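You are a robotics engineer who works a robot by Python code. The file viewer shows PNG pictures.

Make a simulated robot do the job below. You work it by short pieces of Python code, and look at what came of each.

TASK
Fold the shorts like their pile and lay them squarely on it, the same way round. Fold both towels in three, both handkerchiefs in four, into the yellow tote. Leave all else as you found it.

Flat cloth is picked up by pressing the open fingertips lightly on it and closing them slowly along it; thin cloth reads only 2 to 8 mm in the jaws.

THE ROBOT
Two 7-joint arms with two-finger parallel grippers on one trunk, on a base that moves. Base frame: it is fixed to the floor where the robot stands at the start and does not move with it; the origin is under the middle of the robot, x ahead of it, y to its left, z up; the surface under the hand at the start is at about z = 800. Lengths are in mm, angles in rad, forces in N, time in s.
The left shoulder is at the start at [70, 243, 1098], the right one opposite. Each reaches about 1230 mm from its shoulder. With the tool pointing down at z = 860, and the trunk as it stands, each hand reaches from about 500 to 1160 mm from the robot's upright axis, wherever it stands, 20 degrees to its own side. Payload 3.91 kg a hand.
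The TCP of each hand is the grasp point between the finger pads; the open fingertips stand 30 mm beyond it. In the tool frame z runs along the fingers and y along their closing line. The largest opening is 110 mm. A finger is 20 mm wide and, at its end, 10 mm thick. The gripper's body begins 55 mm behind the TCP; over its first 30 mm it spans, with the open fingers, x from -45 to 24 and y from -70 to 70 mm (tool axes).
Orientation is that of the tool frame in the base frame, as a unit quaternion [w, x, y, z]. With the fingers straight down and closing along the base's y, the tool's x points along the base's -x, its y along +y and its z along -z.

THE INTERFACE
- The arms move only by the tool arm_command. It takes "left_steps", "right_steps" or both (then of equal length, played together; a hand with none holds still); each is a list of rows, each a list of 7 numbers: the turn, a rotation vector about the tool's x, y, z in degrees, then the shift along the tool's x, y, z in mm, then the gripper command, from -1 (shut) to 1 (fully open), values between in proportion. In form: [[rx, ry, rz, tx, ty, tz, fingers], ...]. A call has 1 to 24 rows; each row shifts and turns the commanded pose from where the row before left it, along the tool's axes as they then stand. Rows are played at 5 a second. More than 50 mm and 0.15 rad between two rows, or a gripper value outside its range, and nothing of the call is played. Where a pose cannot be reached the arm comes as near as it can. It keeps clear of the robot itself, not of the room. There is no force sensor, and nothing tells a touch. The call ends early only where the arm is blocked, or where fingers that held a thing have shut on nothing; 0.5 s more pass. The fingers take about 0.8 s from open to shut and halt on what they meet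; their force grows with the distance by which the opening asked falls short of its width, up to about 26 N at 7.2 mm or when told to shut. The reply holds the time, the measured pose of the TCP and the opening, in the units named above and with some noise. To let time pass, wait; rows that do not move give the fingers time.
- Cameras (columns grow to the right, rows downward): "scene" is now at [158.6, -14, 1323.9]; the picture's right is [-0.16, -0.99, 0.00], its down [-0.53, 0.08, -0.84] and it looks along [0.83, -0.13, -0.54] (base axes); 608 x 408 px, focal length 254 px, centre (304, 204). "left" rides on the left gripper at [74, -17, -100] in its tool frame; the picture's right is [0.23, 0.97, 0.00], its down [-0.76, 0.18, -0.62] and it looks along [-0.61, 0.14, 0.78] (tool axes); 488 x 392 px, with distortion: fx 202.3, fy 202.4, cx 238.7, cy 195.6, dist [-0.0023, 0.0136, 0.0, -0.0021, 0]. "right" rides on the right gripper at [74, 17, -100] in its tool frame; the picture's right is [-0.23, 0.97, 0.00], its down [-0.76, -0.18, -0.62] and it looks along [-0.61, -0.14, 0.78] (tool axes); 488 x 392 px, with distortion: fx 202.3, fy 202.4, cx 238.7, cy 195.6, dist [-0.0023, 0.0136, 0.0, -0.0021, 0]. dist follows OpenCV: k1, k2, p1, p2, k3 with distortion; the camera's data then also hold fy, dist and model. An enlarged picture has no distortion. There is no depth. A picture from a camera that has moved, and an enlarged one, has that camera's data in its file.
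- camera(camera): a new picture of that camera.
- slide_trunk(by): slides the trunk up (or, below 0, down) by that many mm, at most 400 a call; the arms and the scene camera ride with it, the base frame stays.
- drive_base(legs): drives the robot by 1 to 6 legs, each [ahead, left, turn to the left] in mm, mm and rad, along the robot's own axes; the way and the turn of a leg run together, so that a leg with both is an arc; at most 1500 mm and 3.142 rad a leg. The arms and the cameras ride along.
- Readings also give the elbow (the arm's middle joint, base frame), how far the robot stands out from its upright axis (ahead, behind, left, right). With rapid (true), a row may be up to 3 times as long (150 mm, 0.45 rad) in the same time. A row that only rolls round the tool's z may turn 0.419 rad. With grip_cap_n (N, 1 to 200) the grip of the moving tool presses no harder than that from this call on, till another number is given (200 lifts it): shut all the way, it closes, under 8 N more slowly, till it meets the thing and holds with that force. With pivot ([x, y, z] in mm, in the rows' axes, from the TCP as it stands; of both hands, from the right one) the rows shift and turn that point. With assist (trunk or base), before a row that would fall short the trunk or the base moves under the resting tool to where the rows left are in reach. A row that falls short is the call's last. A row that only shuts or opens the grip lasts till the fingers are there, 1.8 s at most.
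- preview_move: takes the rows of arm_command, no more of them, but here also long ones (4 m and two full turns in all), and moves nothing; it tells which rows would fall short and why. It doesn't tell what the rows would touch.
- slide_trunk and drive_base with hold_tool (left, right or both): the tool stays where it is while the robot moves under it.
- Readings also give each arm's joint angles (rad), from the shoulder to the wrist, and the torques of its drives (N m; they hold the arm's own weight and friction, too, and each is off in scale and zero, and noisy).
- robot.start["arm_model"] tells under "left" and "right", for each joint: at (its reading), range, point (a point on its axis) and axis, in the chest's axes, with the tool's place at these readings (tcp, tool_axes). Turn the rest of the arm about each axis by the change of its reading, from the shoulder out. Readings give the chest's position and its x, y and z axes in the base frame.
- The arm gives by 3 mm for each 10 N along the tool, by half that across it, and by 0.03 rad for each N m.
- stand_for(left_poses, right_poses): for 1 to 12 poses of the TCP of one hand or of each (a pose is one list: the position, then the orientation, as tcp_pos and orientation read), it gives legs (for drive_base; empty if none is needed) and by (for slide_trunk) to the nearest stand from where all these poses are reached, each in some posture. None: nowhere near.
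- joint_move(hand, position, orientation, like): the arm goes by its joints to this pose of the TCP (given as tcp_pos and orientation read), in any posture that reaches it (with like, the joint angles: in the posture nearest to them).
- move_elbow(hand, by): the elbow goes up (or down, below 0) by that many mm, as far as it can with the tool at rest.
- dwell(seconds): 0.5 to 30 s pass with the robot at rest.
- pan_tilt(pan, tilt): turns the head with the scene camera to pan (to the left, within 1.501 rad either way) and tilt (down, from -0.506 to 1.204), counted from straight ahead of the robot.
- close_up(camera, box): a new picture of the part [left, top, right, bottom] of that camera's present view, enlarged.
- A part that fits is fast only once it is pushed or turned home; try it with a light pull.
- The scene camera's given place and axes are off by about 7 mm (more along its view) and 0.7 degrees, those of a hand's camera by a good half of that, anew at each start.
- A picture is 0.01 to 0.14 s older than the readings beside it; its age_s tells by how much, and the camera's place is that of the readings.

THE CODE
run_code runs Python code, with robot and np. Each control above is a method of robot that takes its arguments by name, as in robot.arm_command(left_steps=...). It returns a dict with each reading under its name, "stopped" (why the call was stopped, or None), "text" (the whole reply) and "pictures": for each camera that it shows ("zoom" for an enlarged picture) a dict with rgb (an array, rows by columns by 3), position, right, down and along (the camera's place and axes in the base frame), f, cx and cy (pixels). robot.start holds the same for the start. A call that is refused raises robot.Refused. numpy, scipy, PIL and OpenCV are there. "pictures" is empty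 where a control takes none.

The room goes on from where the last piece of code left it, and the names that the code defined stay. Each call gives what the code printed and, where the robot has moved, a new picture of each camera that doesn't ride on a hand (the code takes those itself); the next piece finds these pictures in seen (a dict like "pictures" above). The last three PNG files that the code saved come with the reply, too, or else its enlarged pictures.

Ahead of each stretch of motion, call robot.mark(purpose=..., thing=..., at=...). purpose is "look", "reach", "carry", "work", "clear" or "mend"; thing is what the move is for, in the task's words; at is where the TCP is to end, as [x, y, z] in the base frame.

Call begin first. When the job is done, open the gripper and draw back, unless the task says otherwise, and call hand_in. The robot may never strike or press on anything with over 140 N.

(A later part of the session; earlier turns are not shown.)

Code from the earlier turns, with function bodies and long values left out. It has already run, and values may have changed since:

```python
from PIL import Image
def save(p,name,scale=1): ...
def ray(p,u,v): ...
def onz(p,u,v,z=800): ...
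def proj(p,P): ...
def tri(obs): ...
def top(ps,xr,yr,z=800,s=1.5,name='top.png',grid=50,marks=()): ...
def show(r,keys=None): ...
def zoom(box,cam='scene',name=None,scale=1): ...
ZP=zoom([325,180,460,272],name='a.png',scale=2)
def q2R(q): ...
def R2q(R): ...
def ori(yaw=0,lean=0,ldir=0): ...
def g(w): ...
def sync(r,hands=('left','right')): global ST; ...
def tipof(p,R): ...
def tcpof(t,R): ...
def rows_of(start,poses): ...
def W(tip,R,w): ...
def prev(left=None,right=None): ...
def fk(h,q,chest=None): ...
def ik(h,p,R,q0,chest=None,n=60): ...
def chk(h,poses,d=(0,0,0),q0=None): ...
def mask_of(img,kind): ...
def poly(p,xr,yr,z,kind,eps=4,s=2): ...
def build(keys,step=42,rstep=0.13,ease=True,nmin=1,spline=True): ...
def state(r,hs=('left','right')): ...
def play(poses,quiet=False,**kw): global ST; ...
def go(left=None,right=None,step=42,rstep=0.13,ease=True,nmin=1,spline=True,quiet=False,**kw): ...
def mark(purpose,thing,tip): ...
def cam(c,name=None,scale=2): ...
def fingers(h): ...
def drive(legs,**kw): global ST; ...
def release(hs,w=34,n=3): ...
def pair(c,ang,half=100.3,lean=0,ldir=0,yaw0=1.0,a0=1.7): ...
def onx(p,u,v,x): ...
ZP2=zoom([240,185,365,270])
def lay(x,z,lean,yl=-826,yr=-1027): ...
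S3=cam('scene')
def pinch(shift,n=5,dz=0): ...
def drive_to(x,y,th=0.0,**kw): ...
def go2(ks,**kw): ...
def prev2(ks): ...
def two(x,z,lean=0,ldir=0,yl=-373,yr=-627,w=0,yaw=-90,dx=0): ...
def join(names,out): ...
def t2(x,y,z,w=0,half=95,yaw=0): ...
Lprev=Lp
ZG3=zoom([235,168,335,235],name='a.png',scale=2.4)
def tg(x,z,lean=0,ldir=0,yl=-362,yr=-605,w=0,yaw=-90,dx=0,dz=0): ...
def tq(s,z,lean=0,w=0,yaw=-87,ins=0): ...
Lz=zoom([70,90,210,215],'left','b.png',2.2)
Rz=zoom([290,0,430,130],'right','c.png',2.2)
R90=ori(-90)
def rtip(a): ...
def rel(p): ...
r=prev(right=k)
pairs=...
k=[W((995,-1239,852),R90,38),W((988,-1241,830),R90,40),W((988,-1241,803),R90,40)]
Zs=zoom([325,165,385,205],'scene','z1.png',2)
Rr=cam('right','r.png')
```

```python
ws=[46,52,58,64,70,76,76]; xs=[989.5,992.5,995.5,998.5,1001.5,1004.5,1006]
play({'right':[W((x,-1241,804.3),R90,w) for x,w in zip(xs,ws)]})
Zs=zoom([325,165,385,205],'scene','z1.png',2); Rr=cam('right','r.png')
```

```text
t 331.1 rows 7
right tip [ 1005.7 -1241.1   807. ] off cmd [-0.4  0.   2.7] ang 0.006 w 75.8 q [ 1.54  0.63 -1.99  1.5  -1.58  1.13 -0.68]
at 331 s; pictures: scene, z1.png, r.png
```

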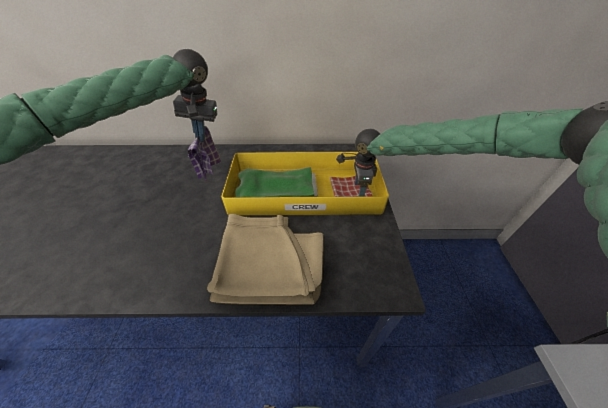

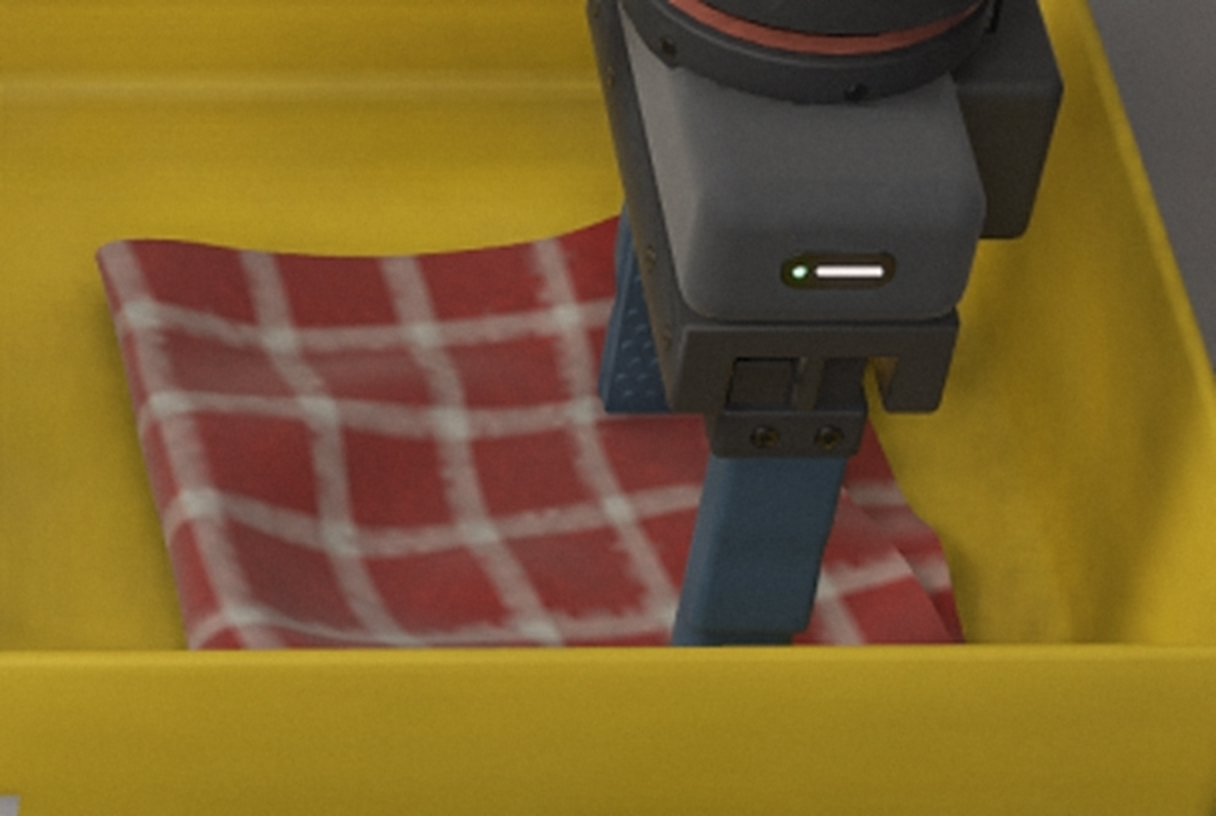

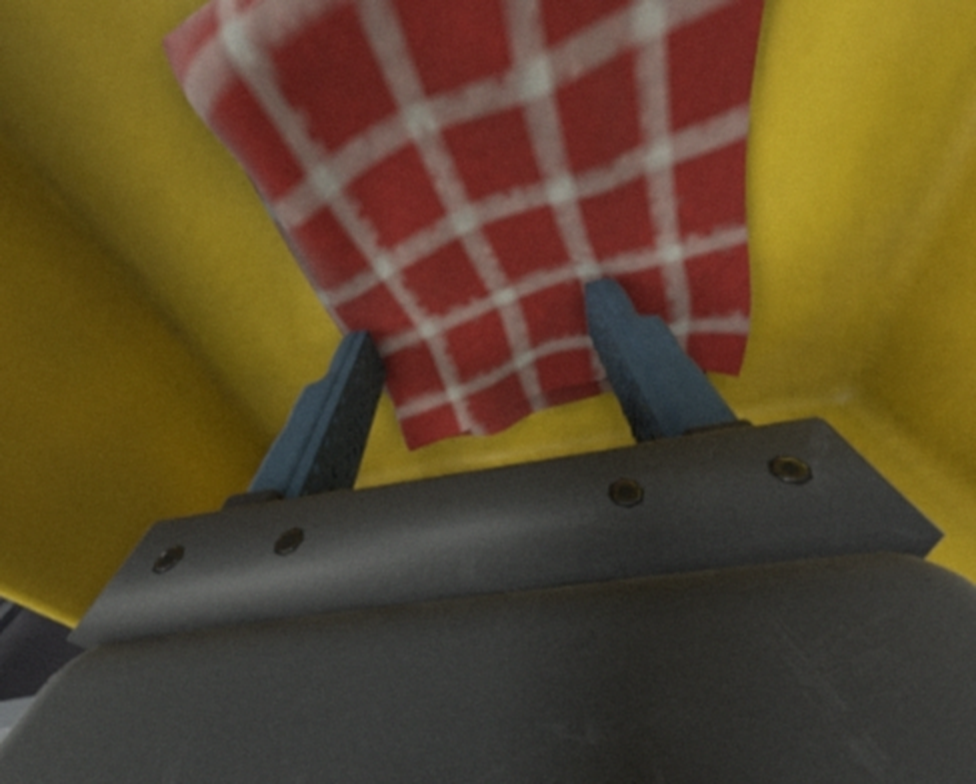

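```python
kl=[W((1020,-698,985),ori(0,14,-90),0),W((1020,-715,950),ori(0,22,-90),0),W((1020,-760,928),ori(0,32,-90),0),W((1020,-810,906),ori(0,40,-90),0)]
kr=[W((1006,-1241,835),R90,76),W((1004,-1250,900),R90,84),W((990,-1290,960),ori(-90,0),100),W((975,-1345,1000),ori(-90,0),110)]
r=prev(kl,kr)
if 'every row' in r['text']:
    mark('carry','purple handkerchief',(1020,-975,856))
    go(left=kl,right=kr,step=26)
    Zs=zoom([205,130,395,215],'scene','z1.png',2); L=cam('left','l.png'); Rr=cam('right','r.png')
```

```text
every row is in reach
t 334.0 rows 11
left tip [1020.3 -810.2  906.3] off cmd [ 0.4 -0.2  0.2] ang 0.003 w 2.5 q [ 1.52  0.48 -1.85  1.45  1.17 -1.84  0.99]
right tip [  974.8 -1345.3   999.6] off cmd [-0.1 -0.3 -0.4] ang 0.004 w 107.8 q [ 1.78  0.86 -1.96  1.69 -1.47  1.33 -0.77]
at 335 s; pictures: scene, z1.png, l.png, r.png
```

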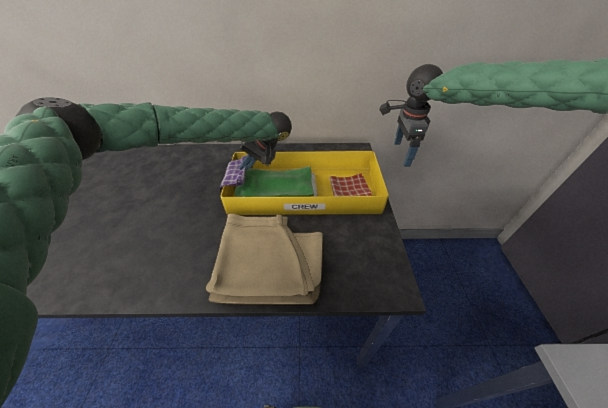

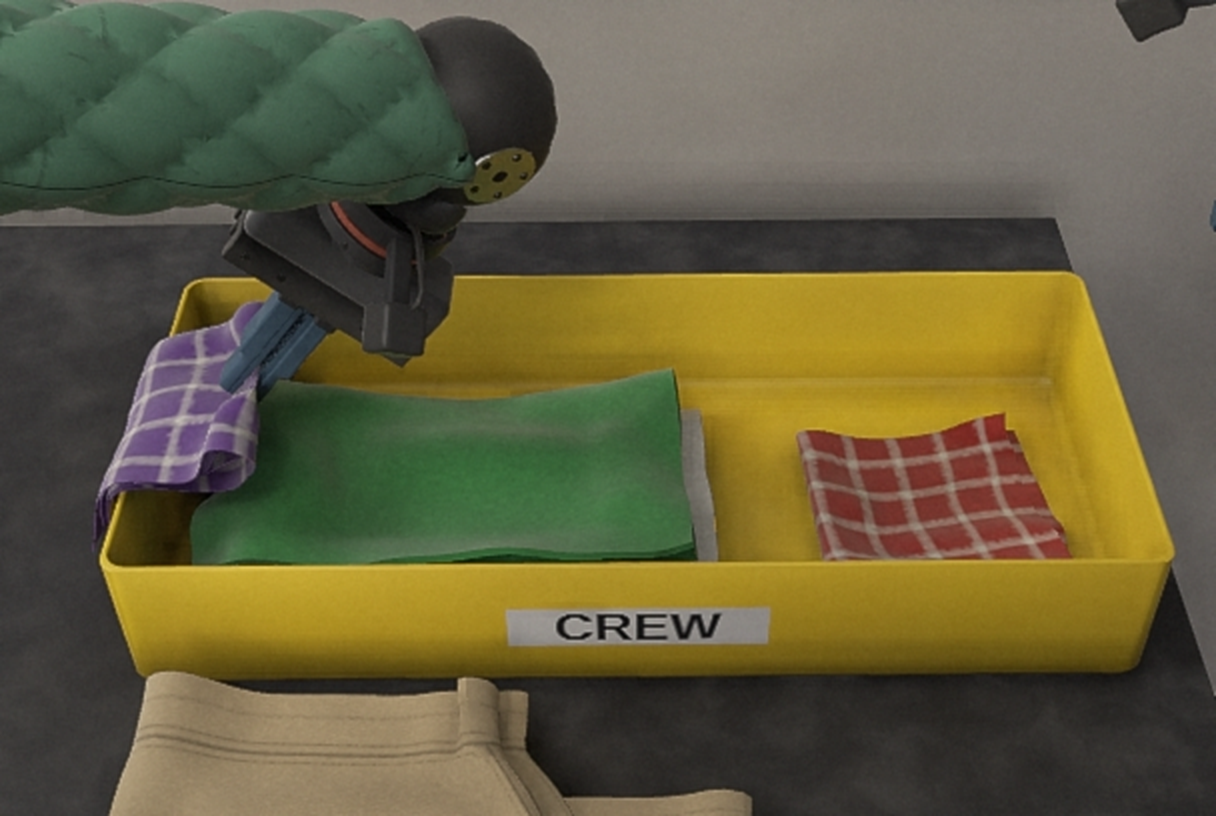

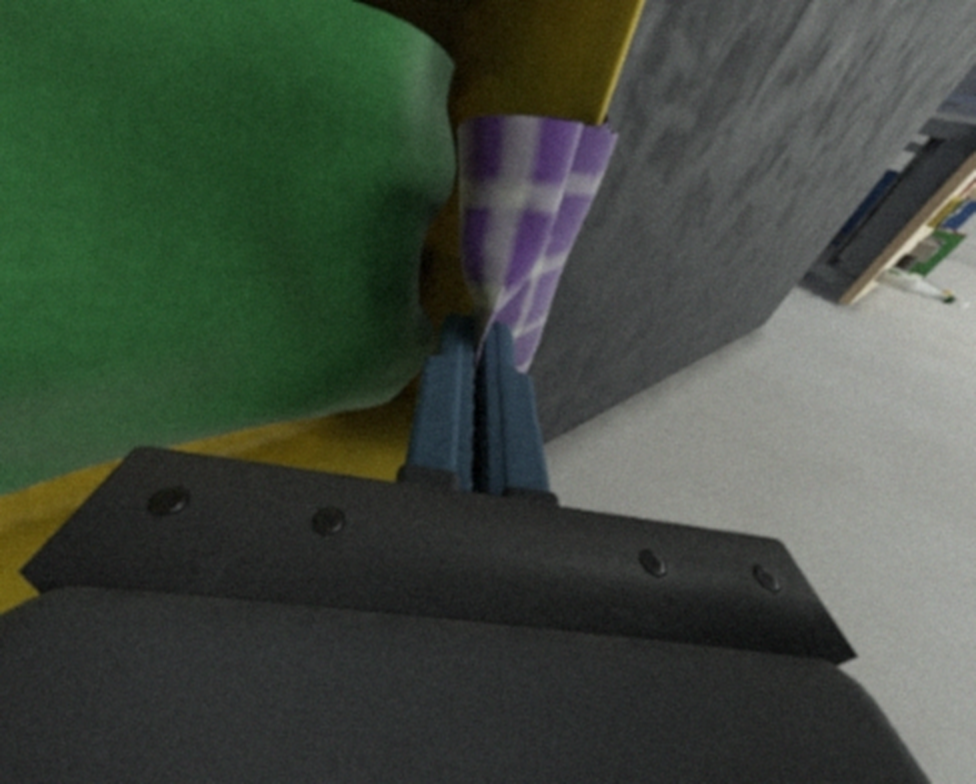

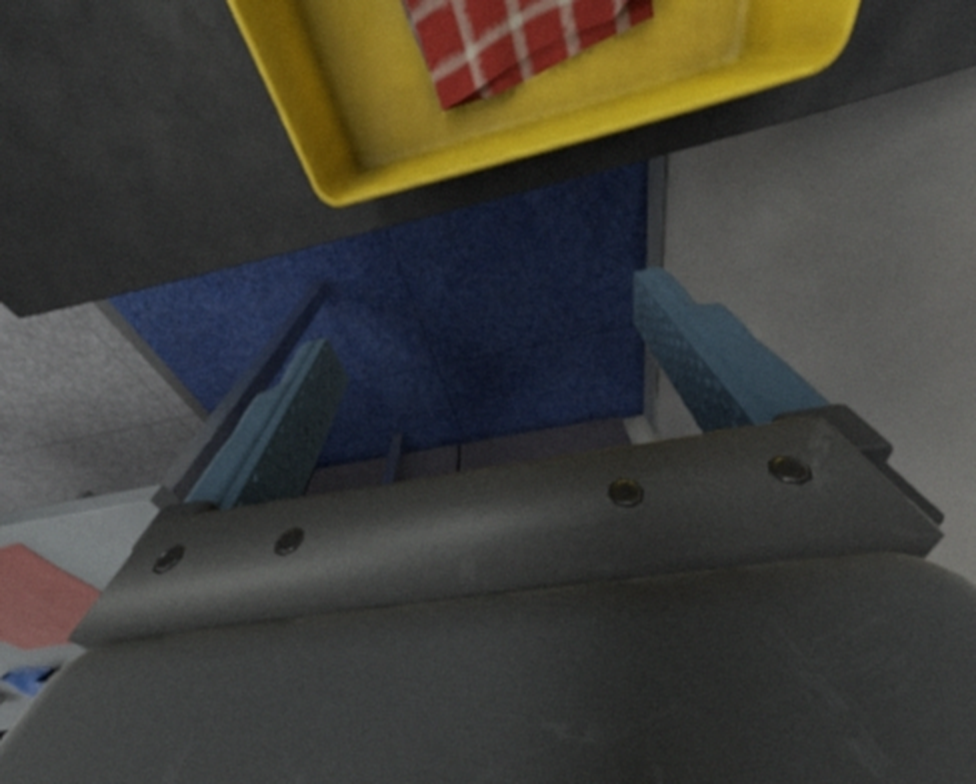

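```python
for uv in [(450,553),(450,398),(690,545),(675,370),(195,520)]:
    print(uv,onz(Zs,uv[0]/2,uv[1]/2,835).round())
kl=[W((1019,-850,882),ori(0,44,-90),0),W((1018,-890,866),ori(0,44,-90),0),W((1018,-935,857),ori(0,42,-90),0),W((1018,-980,852),ori(0,40,-90),0)]
r=prev(kl)
if 'every row' in r['text']:
    go(left=kl,step=20)
    Zs=zoom([225,135,345,215],'scene','z1.png',2); L=cam('left','l.png')
```

```text
(450, 553) [ 957. -932.  835.]
(450, 398) [1095. -920.  835.]
(690, 545) [  964. -1068.   835.]
(675, 370) [ 1124. -1061.   835.]
(195, 520) [ 984. -782.  835.]
every row is in reach
t 338.1 rows 10
left tip [1018.7 -979.6  852.2] off cmd [0.7 0.4 0.2] ang 0.004 w 2.5 q [ 1.46  0.19 -1.88  1.25  1.24 -1.83  1.09]
at 338 s; pictures: scene, z1.png, l.png
```

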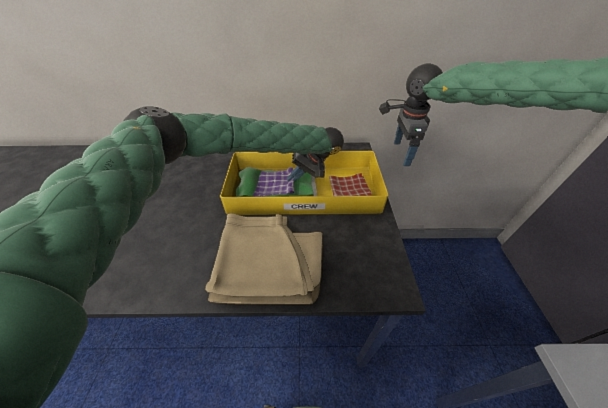

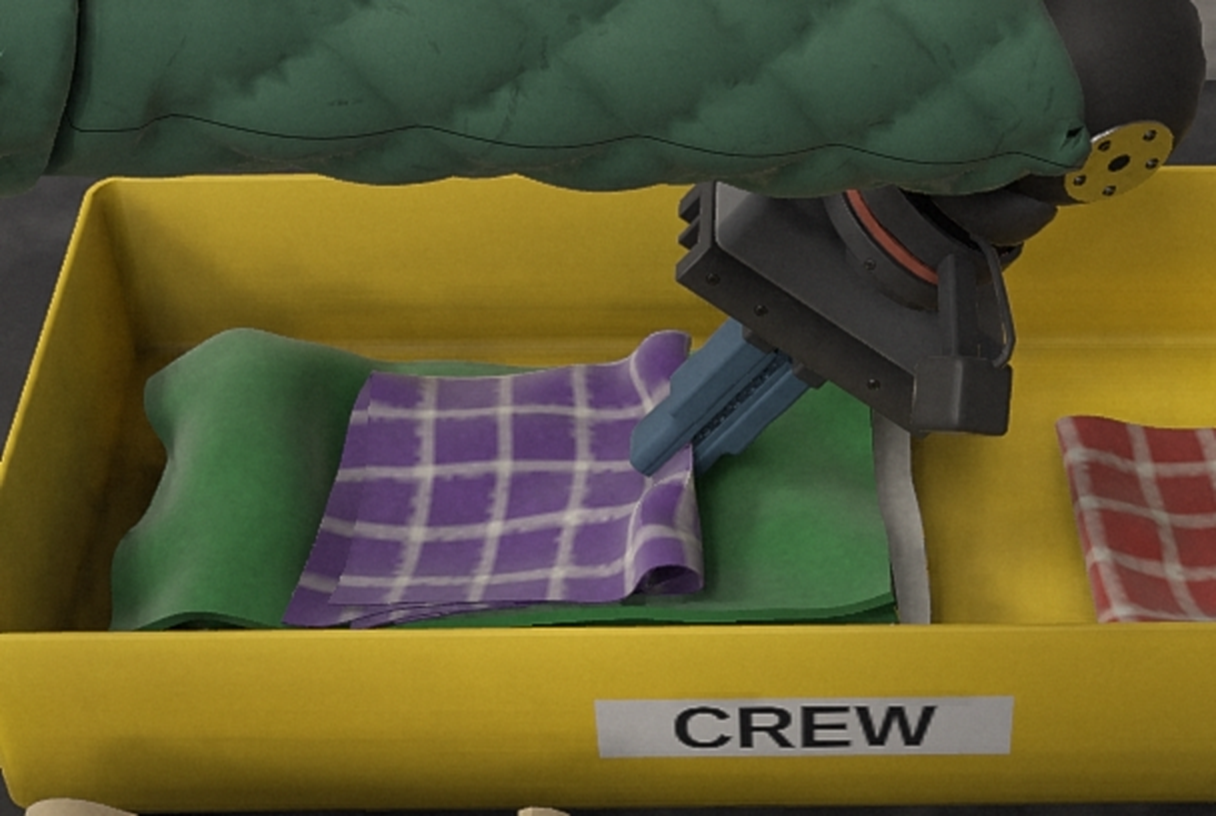

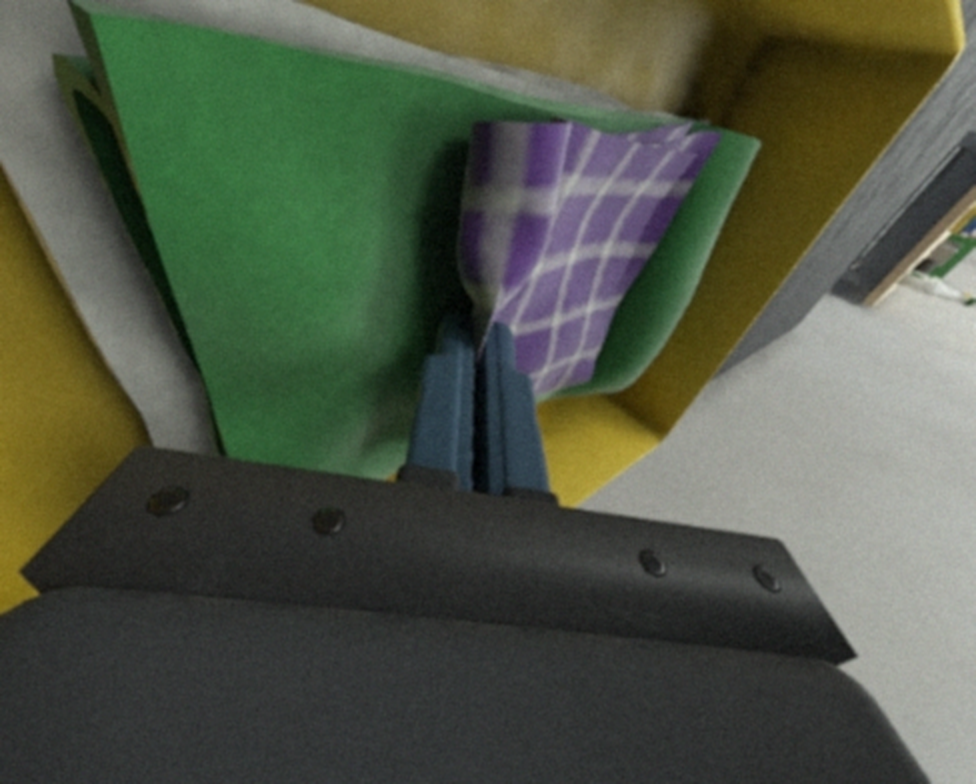

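```python
R40=ori(0,40,-90)
play({'left':[W((1021,-986,851),R40,0),W((1023,-991,851),R40,0),W((1023,-991,851),R40,22),W((1023,-991,851),R40,24),W((1023,-991,851),R40,24)]},quiet=True)
mark('clear','purple handkerchief',(1010,-1000,960))
go(left=[W((1023,-1013,868),ori(0,38,-90),26),W((1021,-1030,905),ori(0,24,-90),40),W((1005,-1000,975),ori(0,4,-90),110)],step=22)
Zs=zoom([215,135,395,220],'scene','z1.png',2); L=cam('left','l.png')
top(L,(890,1160),(-1320,-740),830,2,'tl.png');
```

```text
t 342.2 rows 8
left tip [1005.4 -999.3  974.7] off cmd [ 0.2  0.8 -0.3] ang 0.007 w 109.6 q [ 1.47  0.44 -1.56  1.52  1.44 -1.58  1.07]
at 342 s; pictures: scene, z1.png, l.png, tl.png
```

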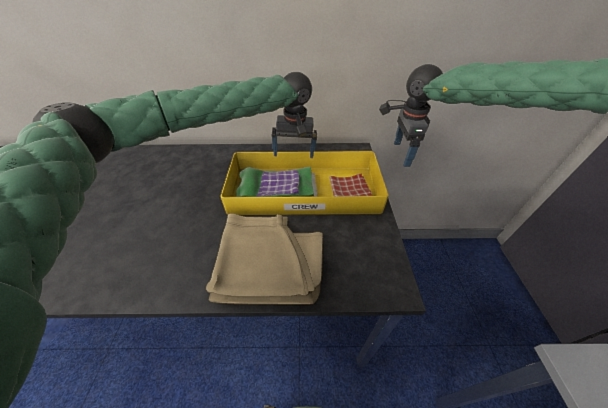

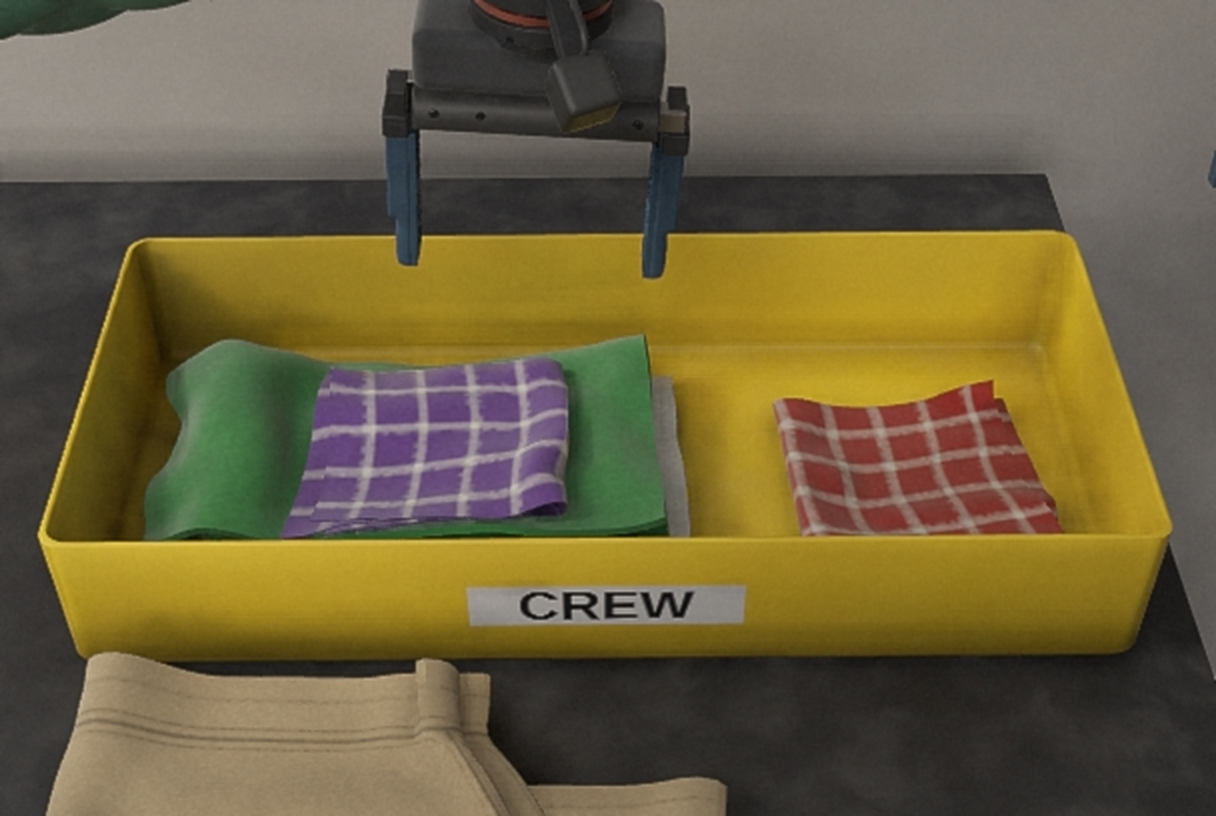

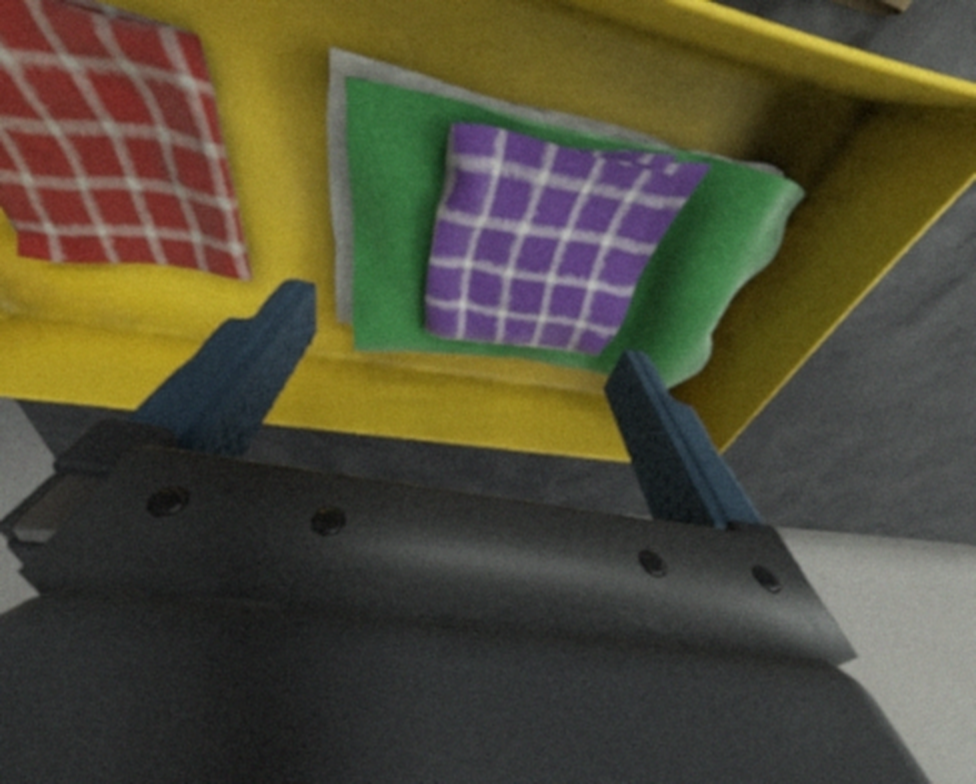

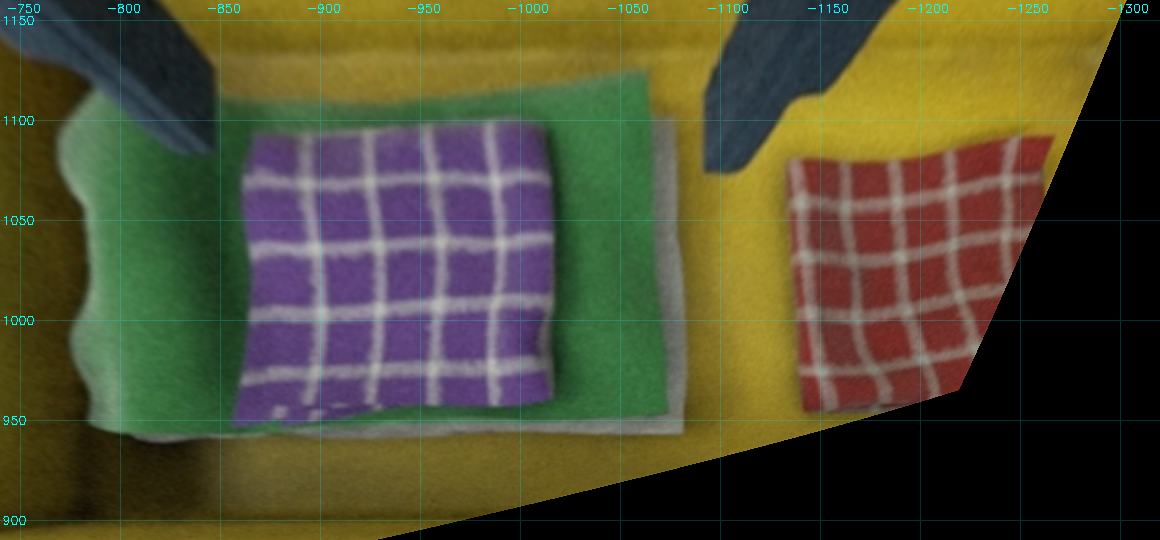

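```python
Zs=zoom([228,155,288,205],'scene','z1.png',2); ZL=zoom([300,55,420,205],'left','z2.png',2); Zp=zoom([190,200,345,315],'scene','z3.png',2)
```

```text
at 342 s; pictures: z1.png, z2.png, z3.png
```

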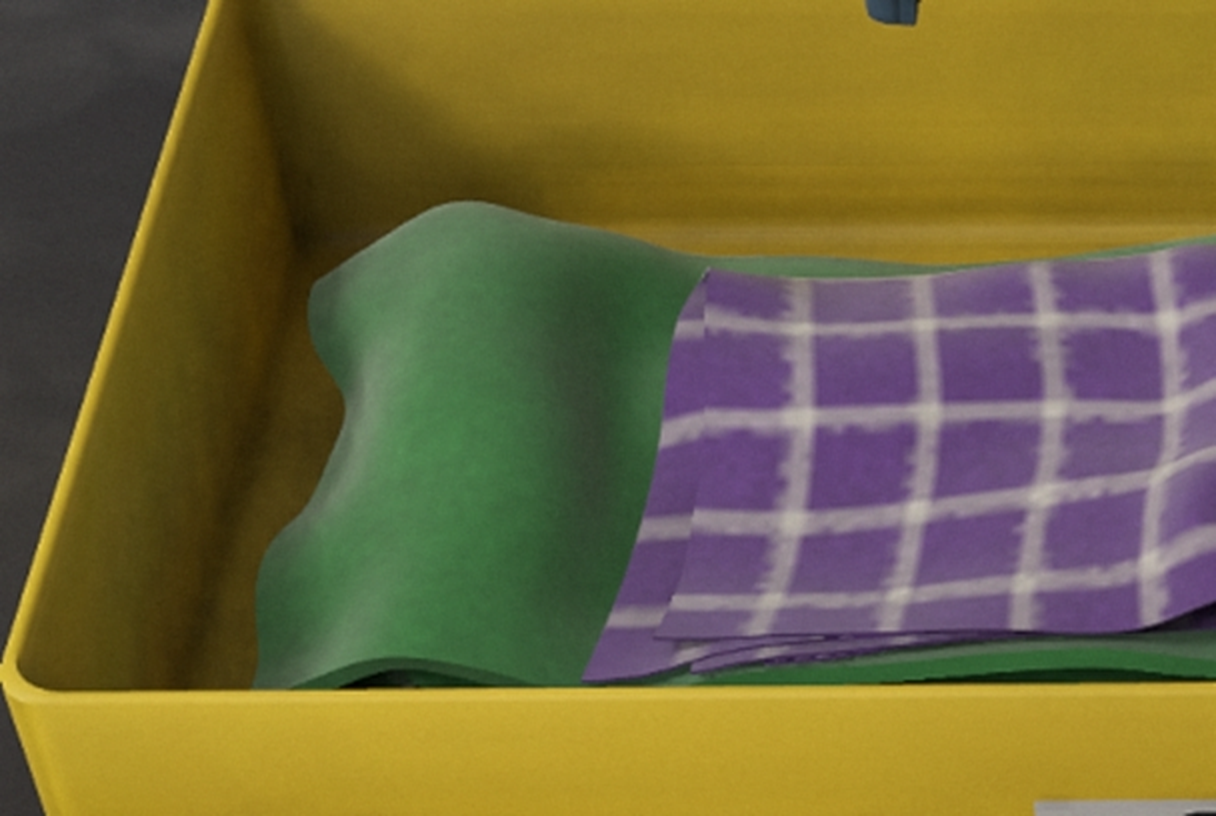

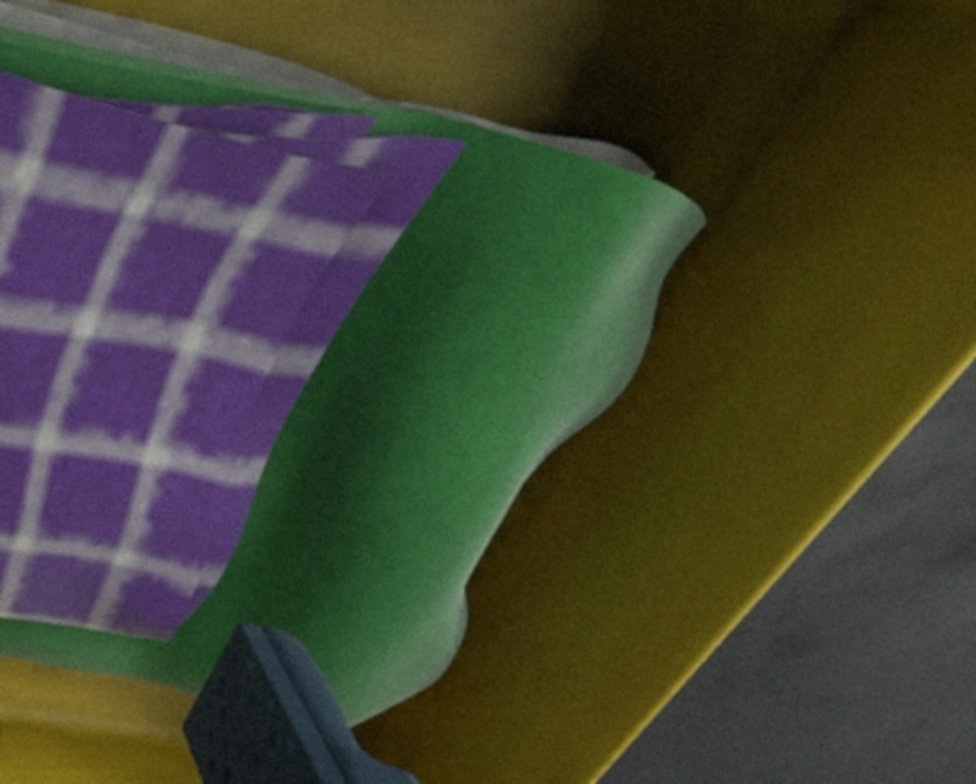

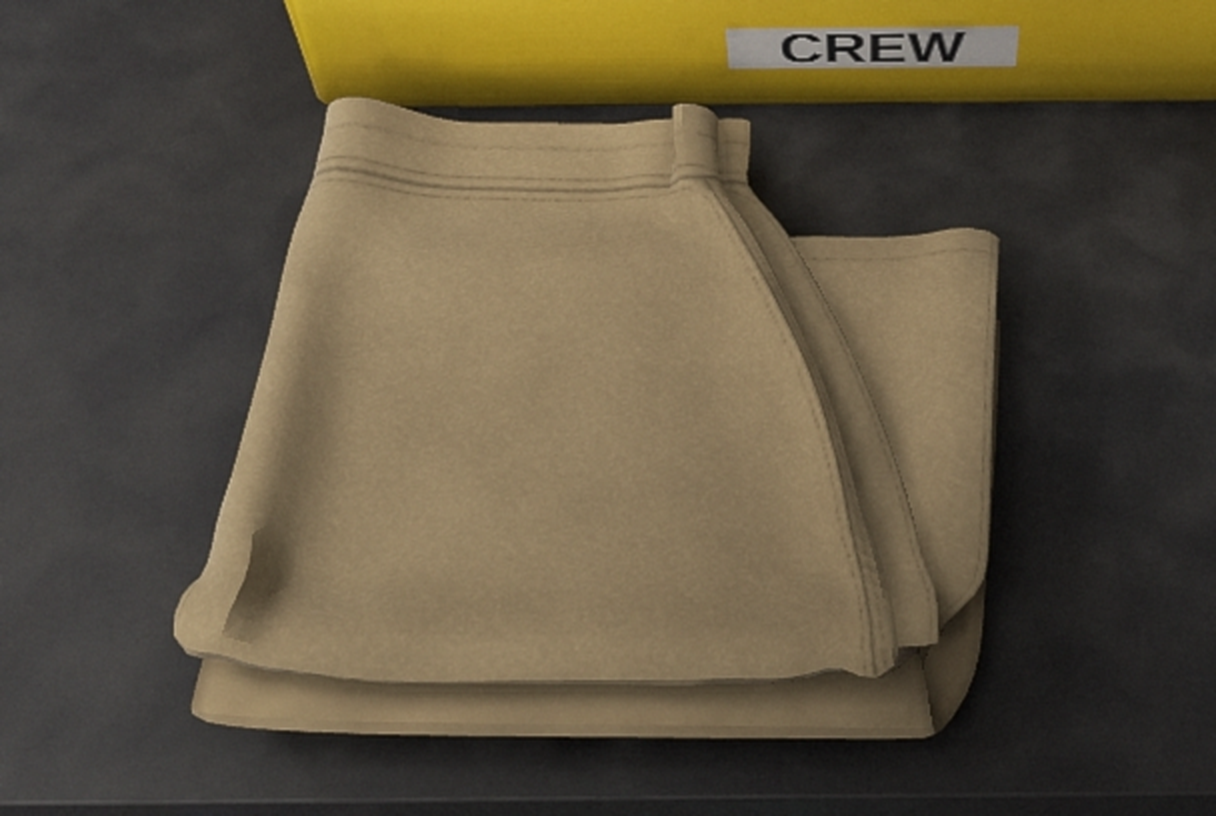

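```python
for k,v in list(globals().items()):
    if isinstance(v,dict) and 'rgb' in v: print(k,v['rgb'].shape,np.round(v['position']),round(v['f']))
import os,glob,time
print(sorted(glob.glob('*.png'),key=os.path.getmtime))
```

```text
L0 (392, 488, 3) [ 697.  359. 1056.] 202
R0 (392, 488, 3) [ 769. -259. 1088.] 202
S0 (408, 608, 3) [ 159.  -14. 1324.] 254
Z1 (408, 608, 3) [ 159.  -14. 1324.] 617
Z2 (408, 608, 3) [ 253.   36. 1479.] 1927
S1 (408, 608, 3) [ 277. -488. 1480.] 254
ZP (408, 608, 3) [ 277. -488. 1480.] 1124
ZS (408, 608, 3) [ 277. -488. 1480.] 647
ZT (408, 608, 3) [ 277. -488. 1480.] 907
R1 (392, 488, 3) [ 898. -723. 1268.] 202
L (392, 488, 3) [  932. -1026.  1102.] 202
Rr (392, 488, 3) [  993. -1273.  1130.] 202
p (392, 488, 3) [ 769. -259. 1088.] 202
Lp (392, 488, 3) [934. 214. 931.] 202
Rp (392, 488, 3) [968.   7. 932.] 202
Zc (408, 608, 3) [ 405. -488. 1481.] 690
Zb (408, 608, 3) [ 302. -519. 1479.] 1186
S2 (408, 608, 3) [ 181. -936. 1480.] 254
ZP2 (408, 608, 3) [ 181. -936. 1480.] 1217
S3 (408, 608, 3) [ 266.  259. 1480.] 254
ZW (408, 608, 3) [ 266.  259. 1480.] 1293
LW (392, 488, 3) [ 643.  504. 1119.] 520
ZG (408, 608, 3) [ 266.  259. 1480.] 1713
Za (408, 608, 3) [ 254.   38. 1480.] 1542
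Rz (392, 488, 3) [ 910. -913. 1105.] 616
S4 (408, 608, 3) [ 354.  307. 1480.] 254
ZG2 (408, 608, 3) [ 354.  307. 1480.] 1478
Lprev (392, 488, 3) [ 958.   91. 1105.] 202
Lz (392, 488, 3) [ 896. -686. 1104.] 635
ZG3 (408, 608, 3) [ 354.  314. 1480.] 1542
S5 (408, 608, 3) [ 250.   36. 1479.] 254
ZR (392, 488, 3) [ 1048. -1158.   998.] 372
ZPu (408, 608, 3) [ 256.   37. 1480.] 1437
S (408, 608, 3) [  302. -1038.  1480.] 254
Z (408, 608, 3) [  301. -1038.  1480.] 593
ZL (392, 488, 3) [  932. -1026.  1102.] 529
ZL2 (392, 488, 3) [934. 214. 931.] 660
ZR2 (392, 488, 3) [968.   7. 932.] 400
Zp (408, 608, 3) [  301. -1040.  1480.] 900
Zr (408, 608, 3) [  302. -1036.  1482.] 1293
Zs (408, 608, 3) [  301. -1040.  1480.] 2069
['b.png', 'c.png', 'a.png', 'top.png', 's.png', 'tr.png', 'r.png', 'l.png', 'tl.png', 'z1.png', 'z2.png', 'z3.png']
at 342 s; pictures: none, as the robot has not moved
```

```python
top(S3,(550,1330),(-200,560),803,1.1,'a.png'); 
c=onz(ZG3,304,204,810); print(c)
top(ZG3,(c[0]-160,c[0]+160),(c[1]-220,c[1]+220),812,2.2,'b.png');
save(Lz,'c.png',2)
```

```text
[1003.49956584  381.02076327  810.        ]
at 342 s; pictures: a.png, b.png, c.png
```

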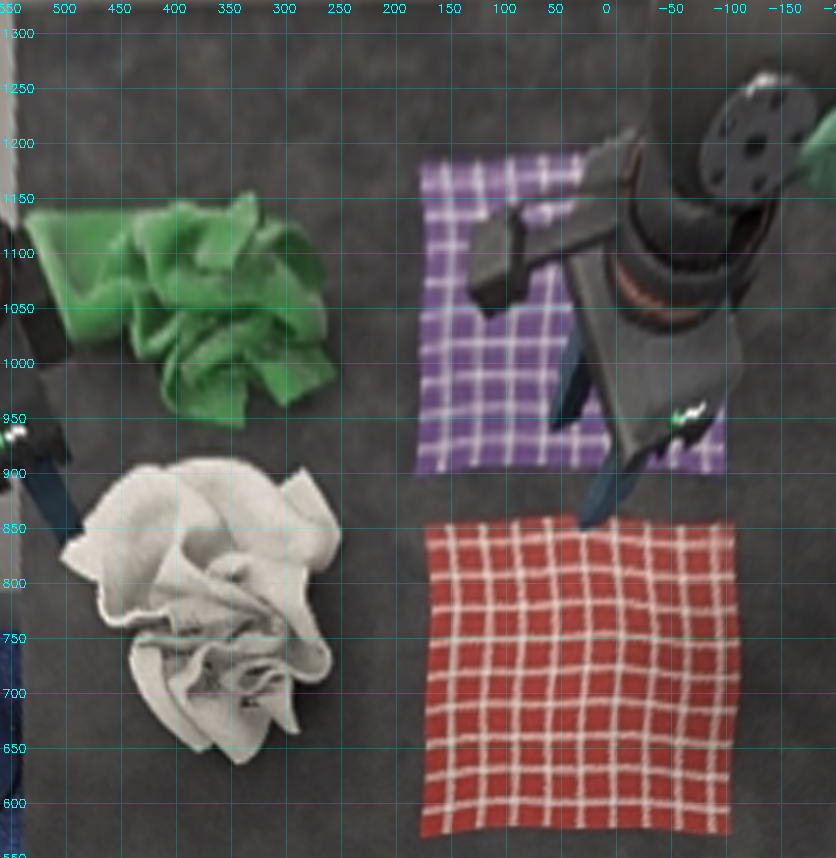

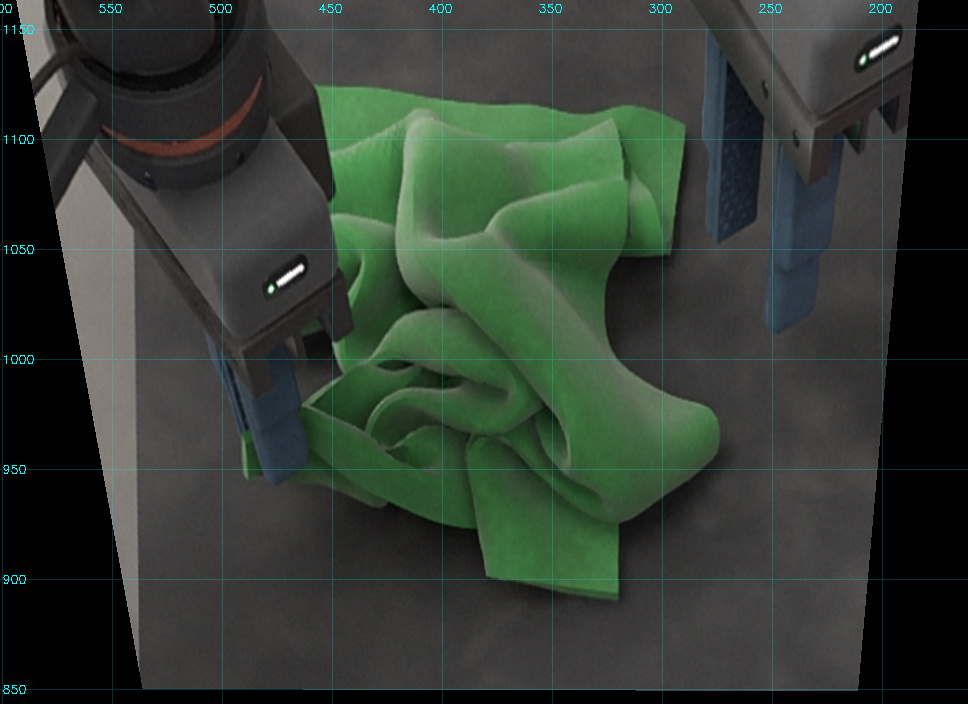

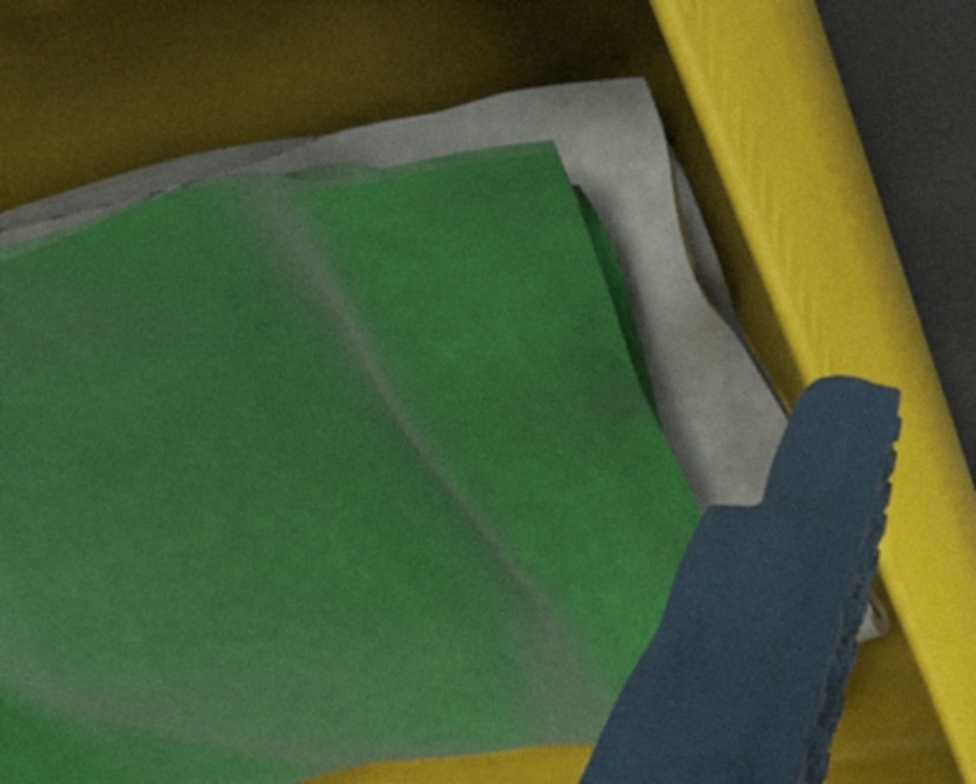

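```python
save(Lprev,'a.png',2); save(Rz,'b.png',2)
# near edge of the green top layer: match by epipolar search
def curve(pa,uva,pb,uvb):
    for u,v in uva:
        best=None
        for (u0,v0),(u1,v1) in zip(uvb[:-1],uvb[1:]):
            for f in np.linspace(0,1,20):
                X,e=tri([(pa,u/2,v/2),(pb,(u0+(u1-u0)*f)/2,(v0+(v1-v0)*f)/2)])
                if best is None or e[0]<best[1]: best=(X,e[0])
        print((u,v),best[0].round(),best[1])
curve(Zs,[(300,682),(350,664),(400,657),(470,663),(530,676)],ZL,[(705,222),(690,198),(650,177),(560,147),(470,124),(380,108),(200,85)])
for uv in [(705,222),(650,330),(540,465),(465,590),(455,660),(355,725)]: print(uv,onz(ZL,uv[0]/2,uv[1]/2,840).round())
for uv in [(257,680),(258,580),(345,410),(310,300),(470,202)]: print(uv,onz(Zs,uv[0]/2,uv[1]/2,840).round())
```

```text
(300, 682) [ 945. -803.  839.] 0.1
(350, 664) [ 943. -816.  846.] 0.1
(400, 657) [ 943. -827.  849.] 0.1
(470, 663) [ 942. -842.  847.] 0.2
(530, 676) [ 943. -854.  843.] 0.0
(705, 222) [ 949. -792.  840.]
(650, 330) [ 974. -787.  840.]
(540, 465) [1013. -792.  840.]
(465, 590) [1054. -789.  840.]
(455, 660) [1078. -776.  840.]
(355, 725) [1109. -795.  840.]
(257, 680) [ 944. -794.  840.]
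(258, 580) [ 976. -788.  840.]
(345, 410) [1034. -797.  840.]
(310, 300) [1074. -782.  840.]
(470, 202) [1112. -815.  840.]
at 342 s; pictures: a.png, b.png
```

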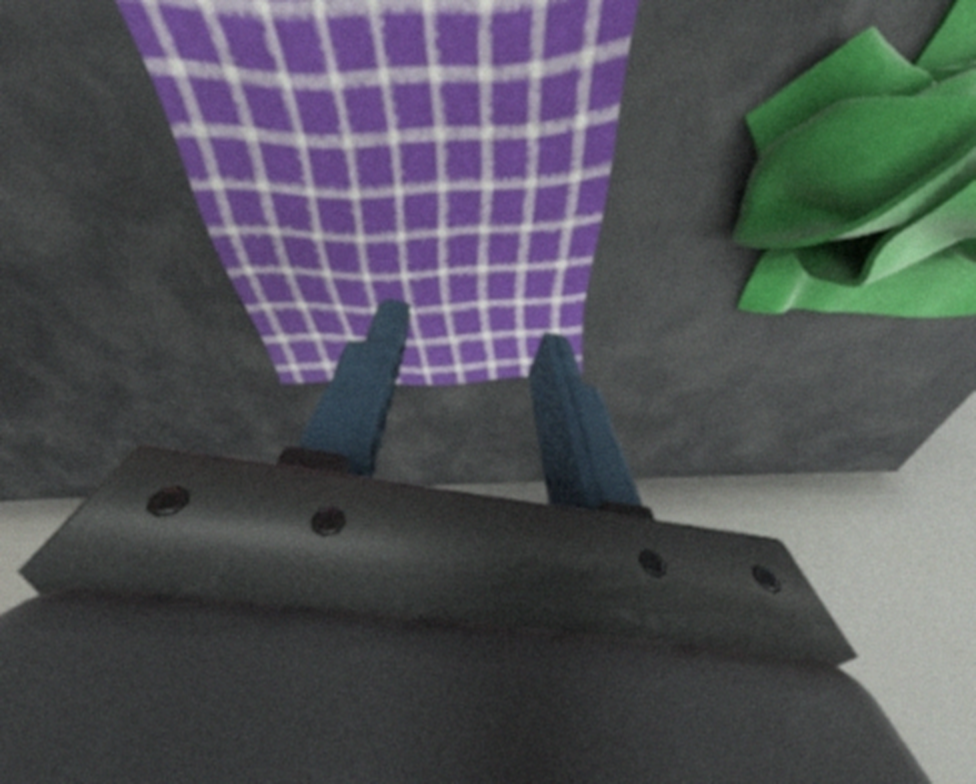

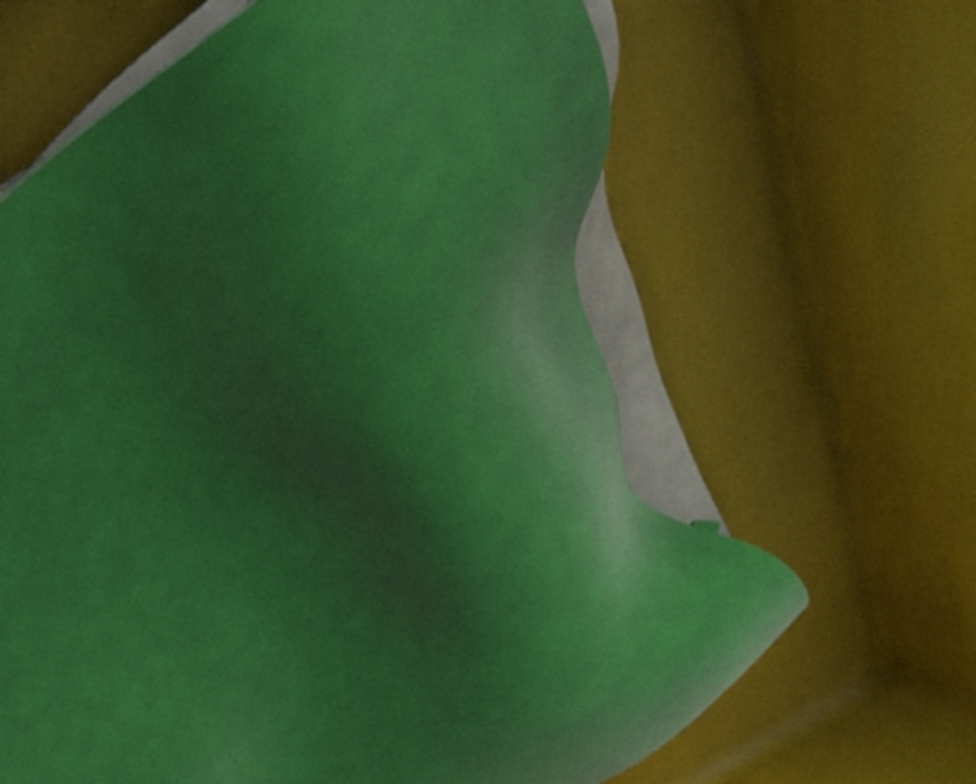

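```python
a=top(ZP2,(540,920),(-1140,-730),825,1.5,None); b=top(Zp,(540,920),(-1140,-730),848,1.5,None)
Image.fromarray(np.hstack([a,b])).save('a.png'); save(ZP,'b.png',2)
S=cam('scene')
for n,uv in dict(FL=(133,240),FR=(1068,232),NL=(42,538),NR=(1170,533)).items():
    Zt=zoom([215,135,395,220],'scene'); print(n,onz(Zt,uv[0]/2,uv[1]/2,891).round())
save(Zt,'c.png',2)
```

```text
FL [1140. -759.  891.]
FR [ 1151. -1310.   891.]
NL [ 892. -763.  891.]
NR [  898. -1314.   891.]
at 342 s; pictures: a.png, b.png, c.png
```

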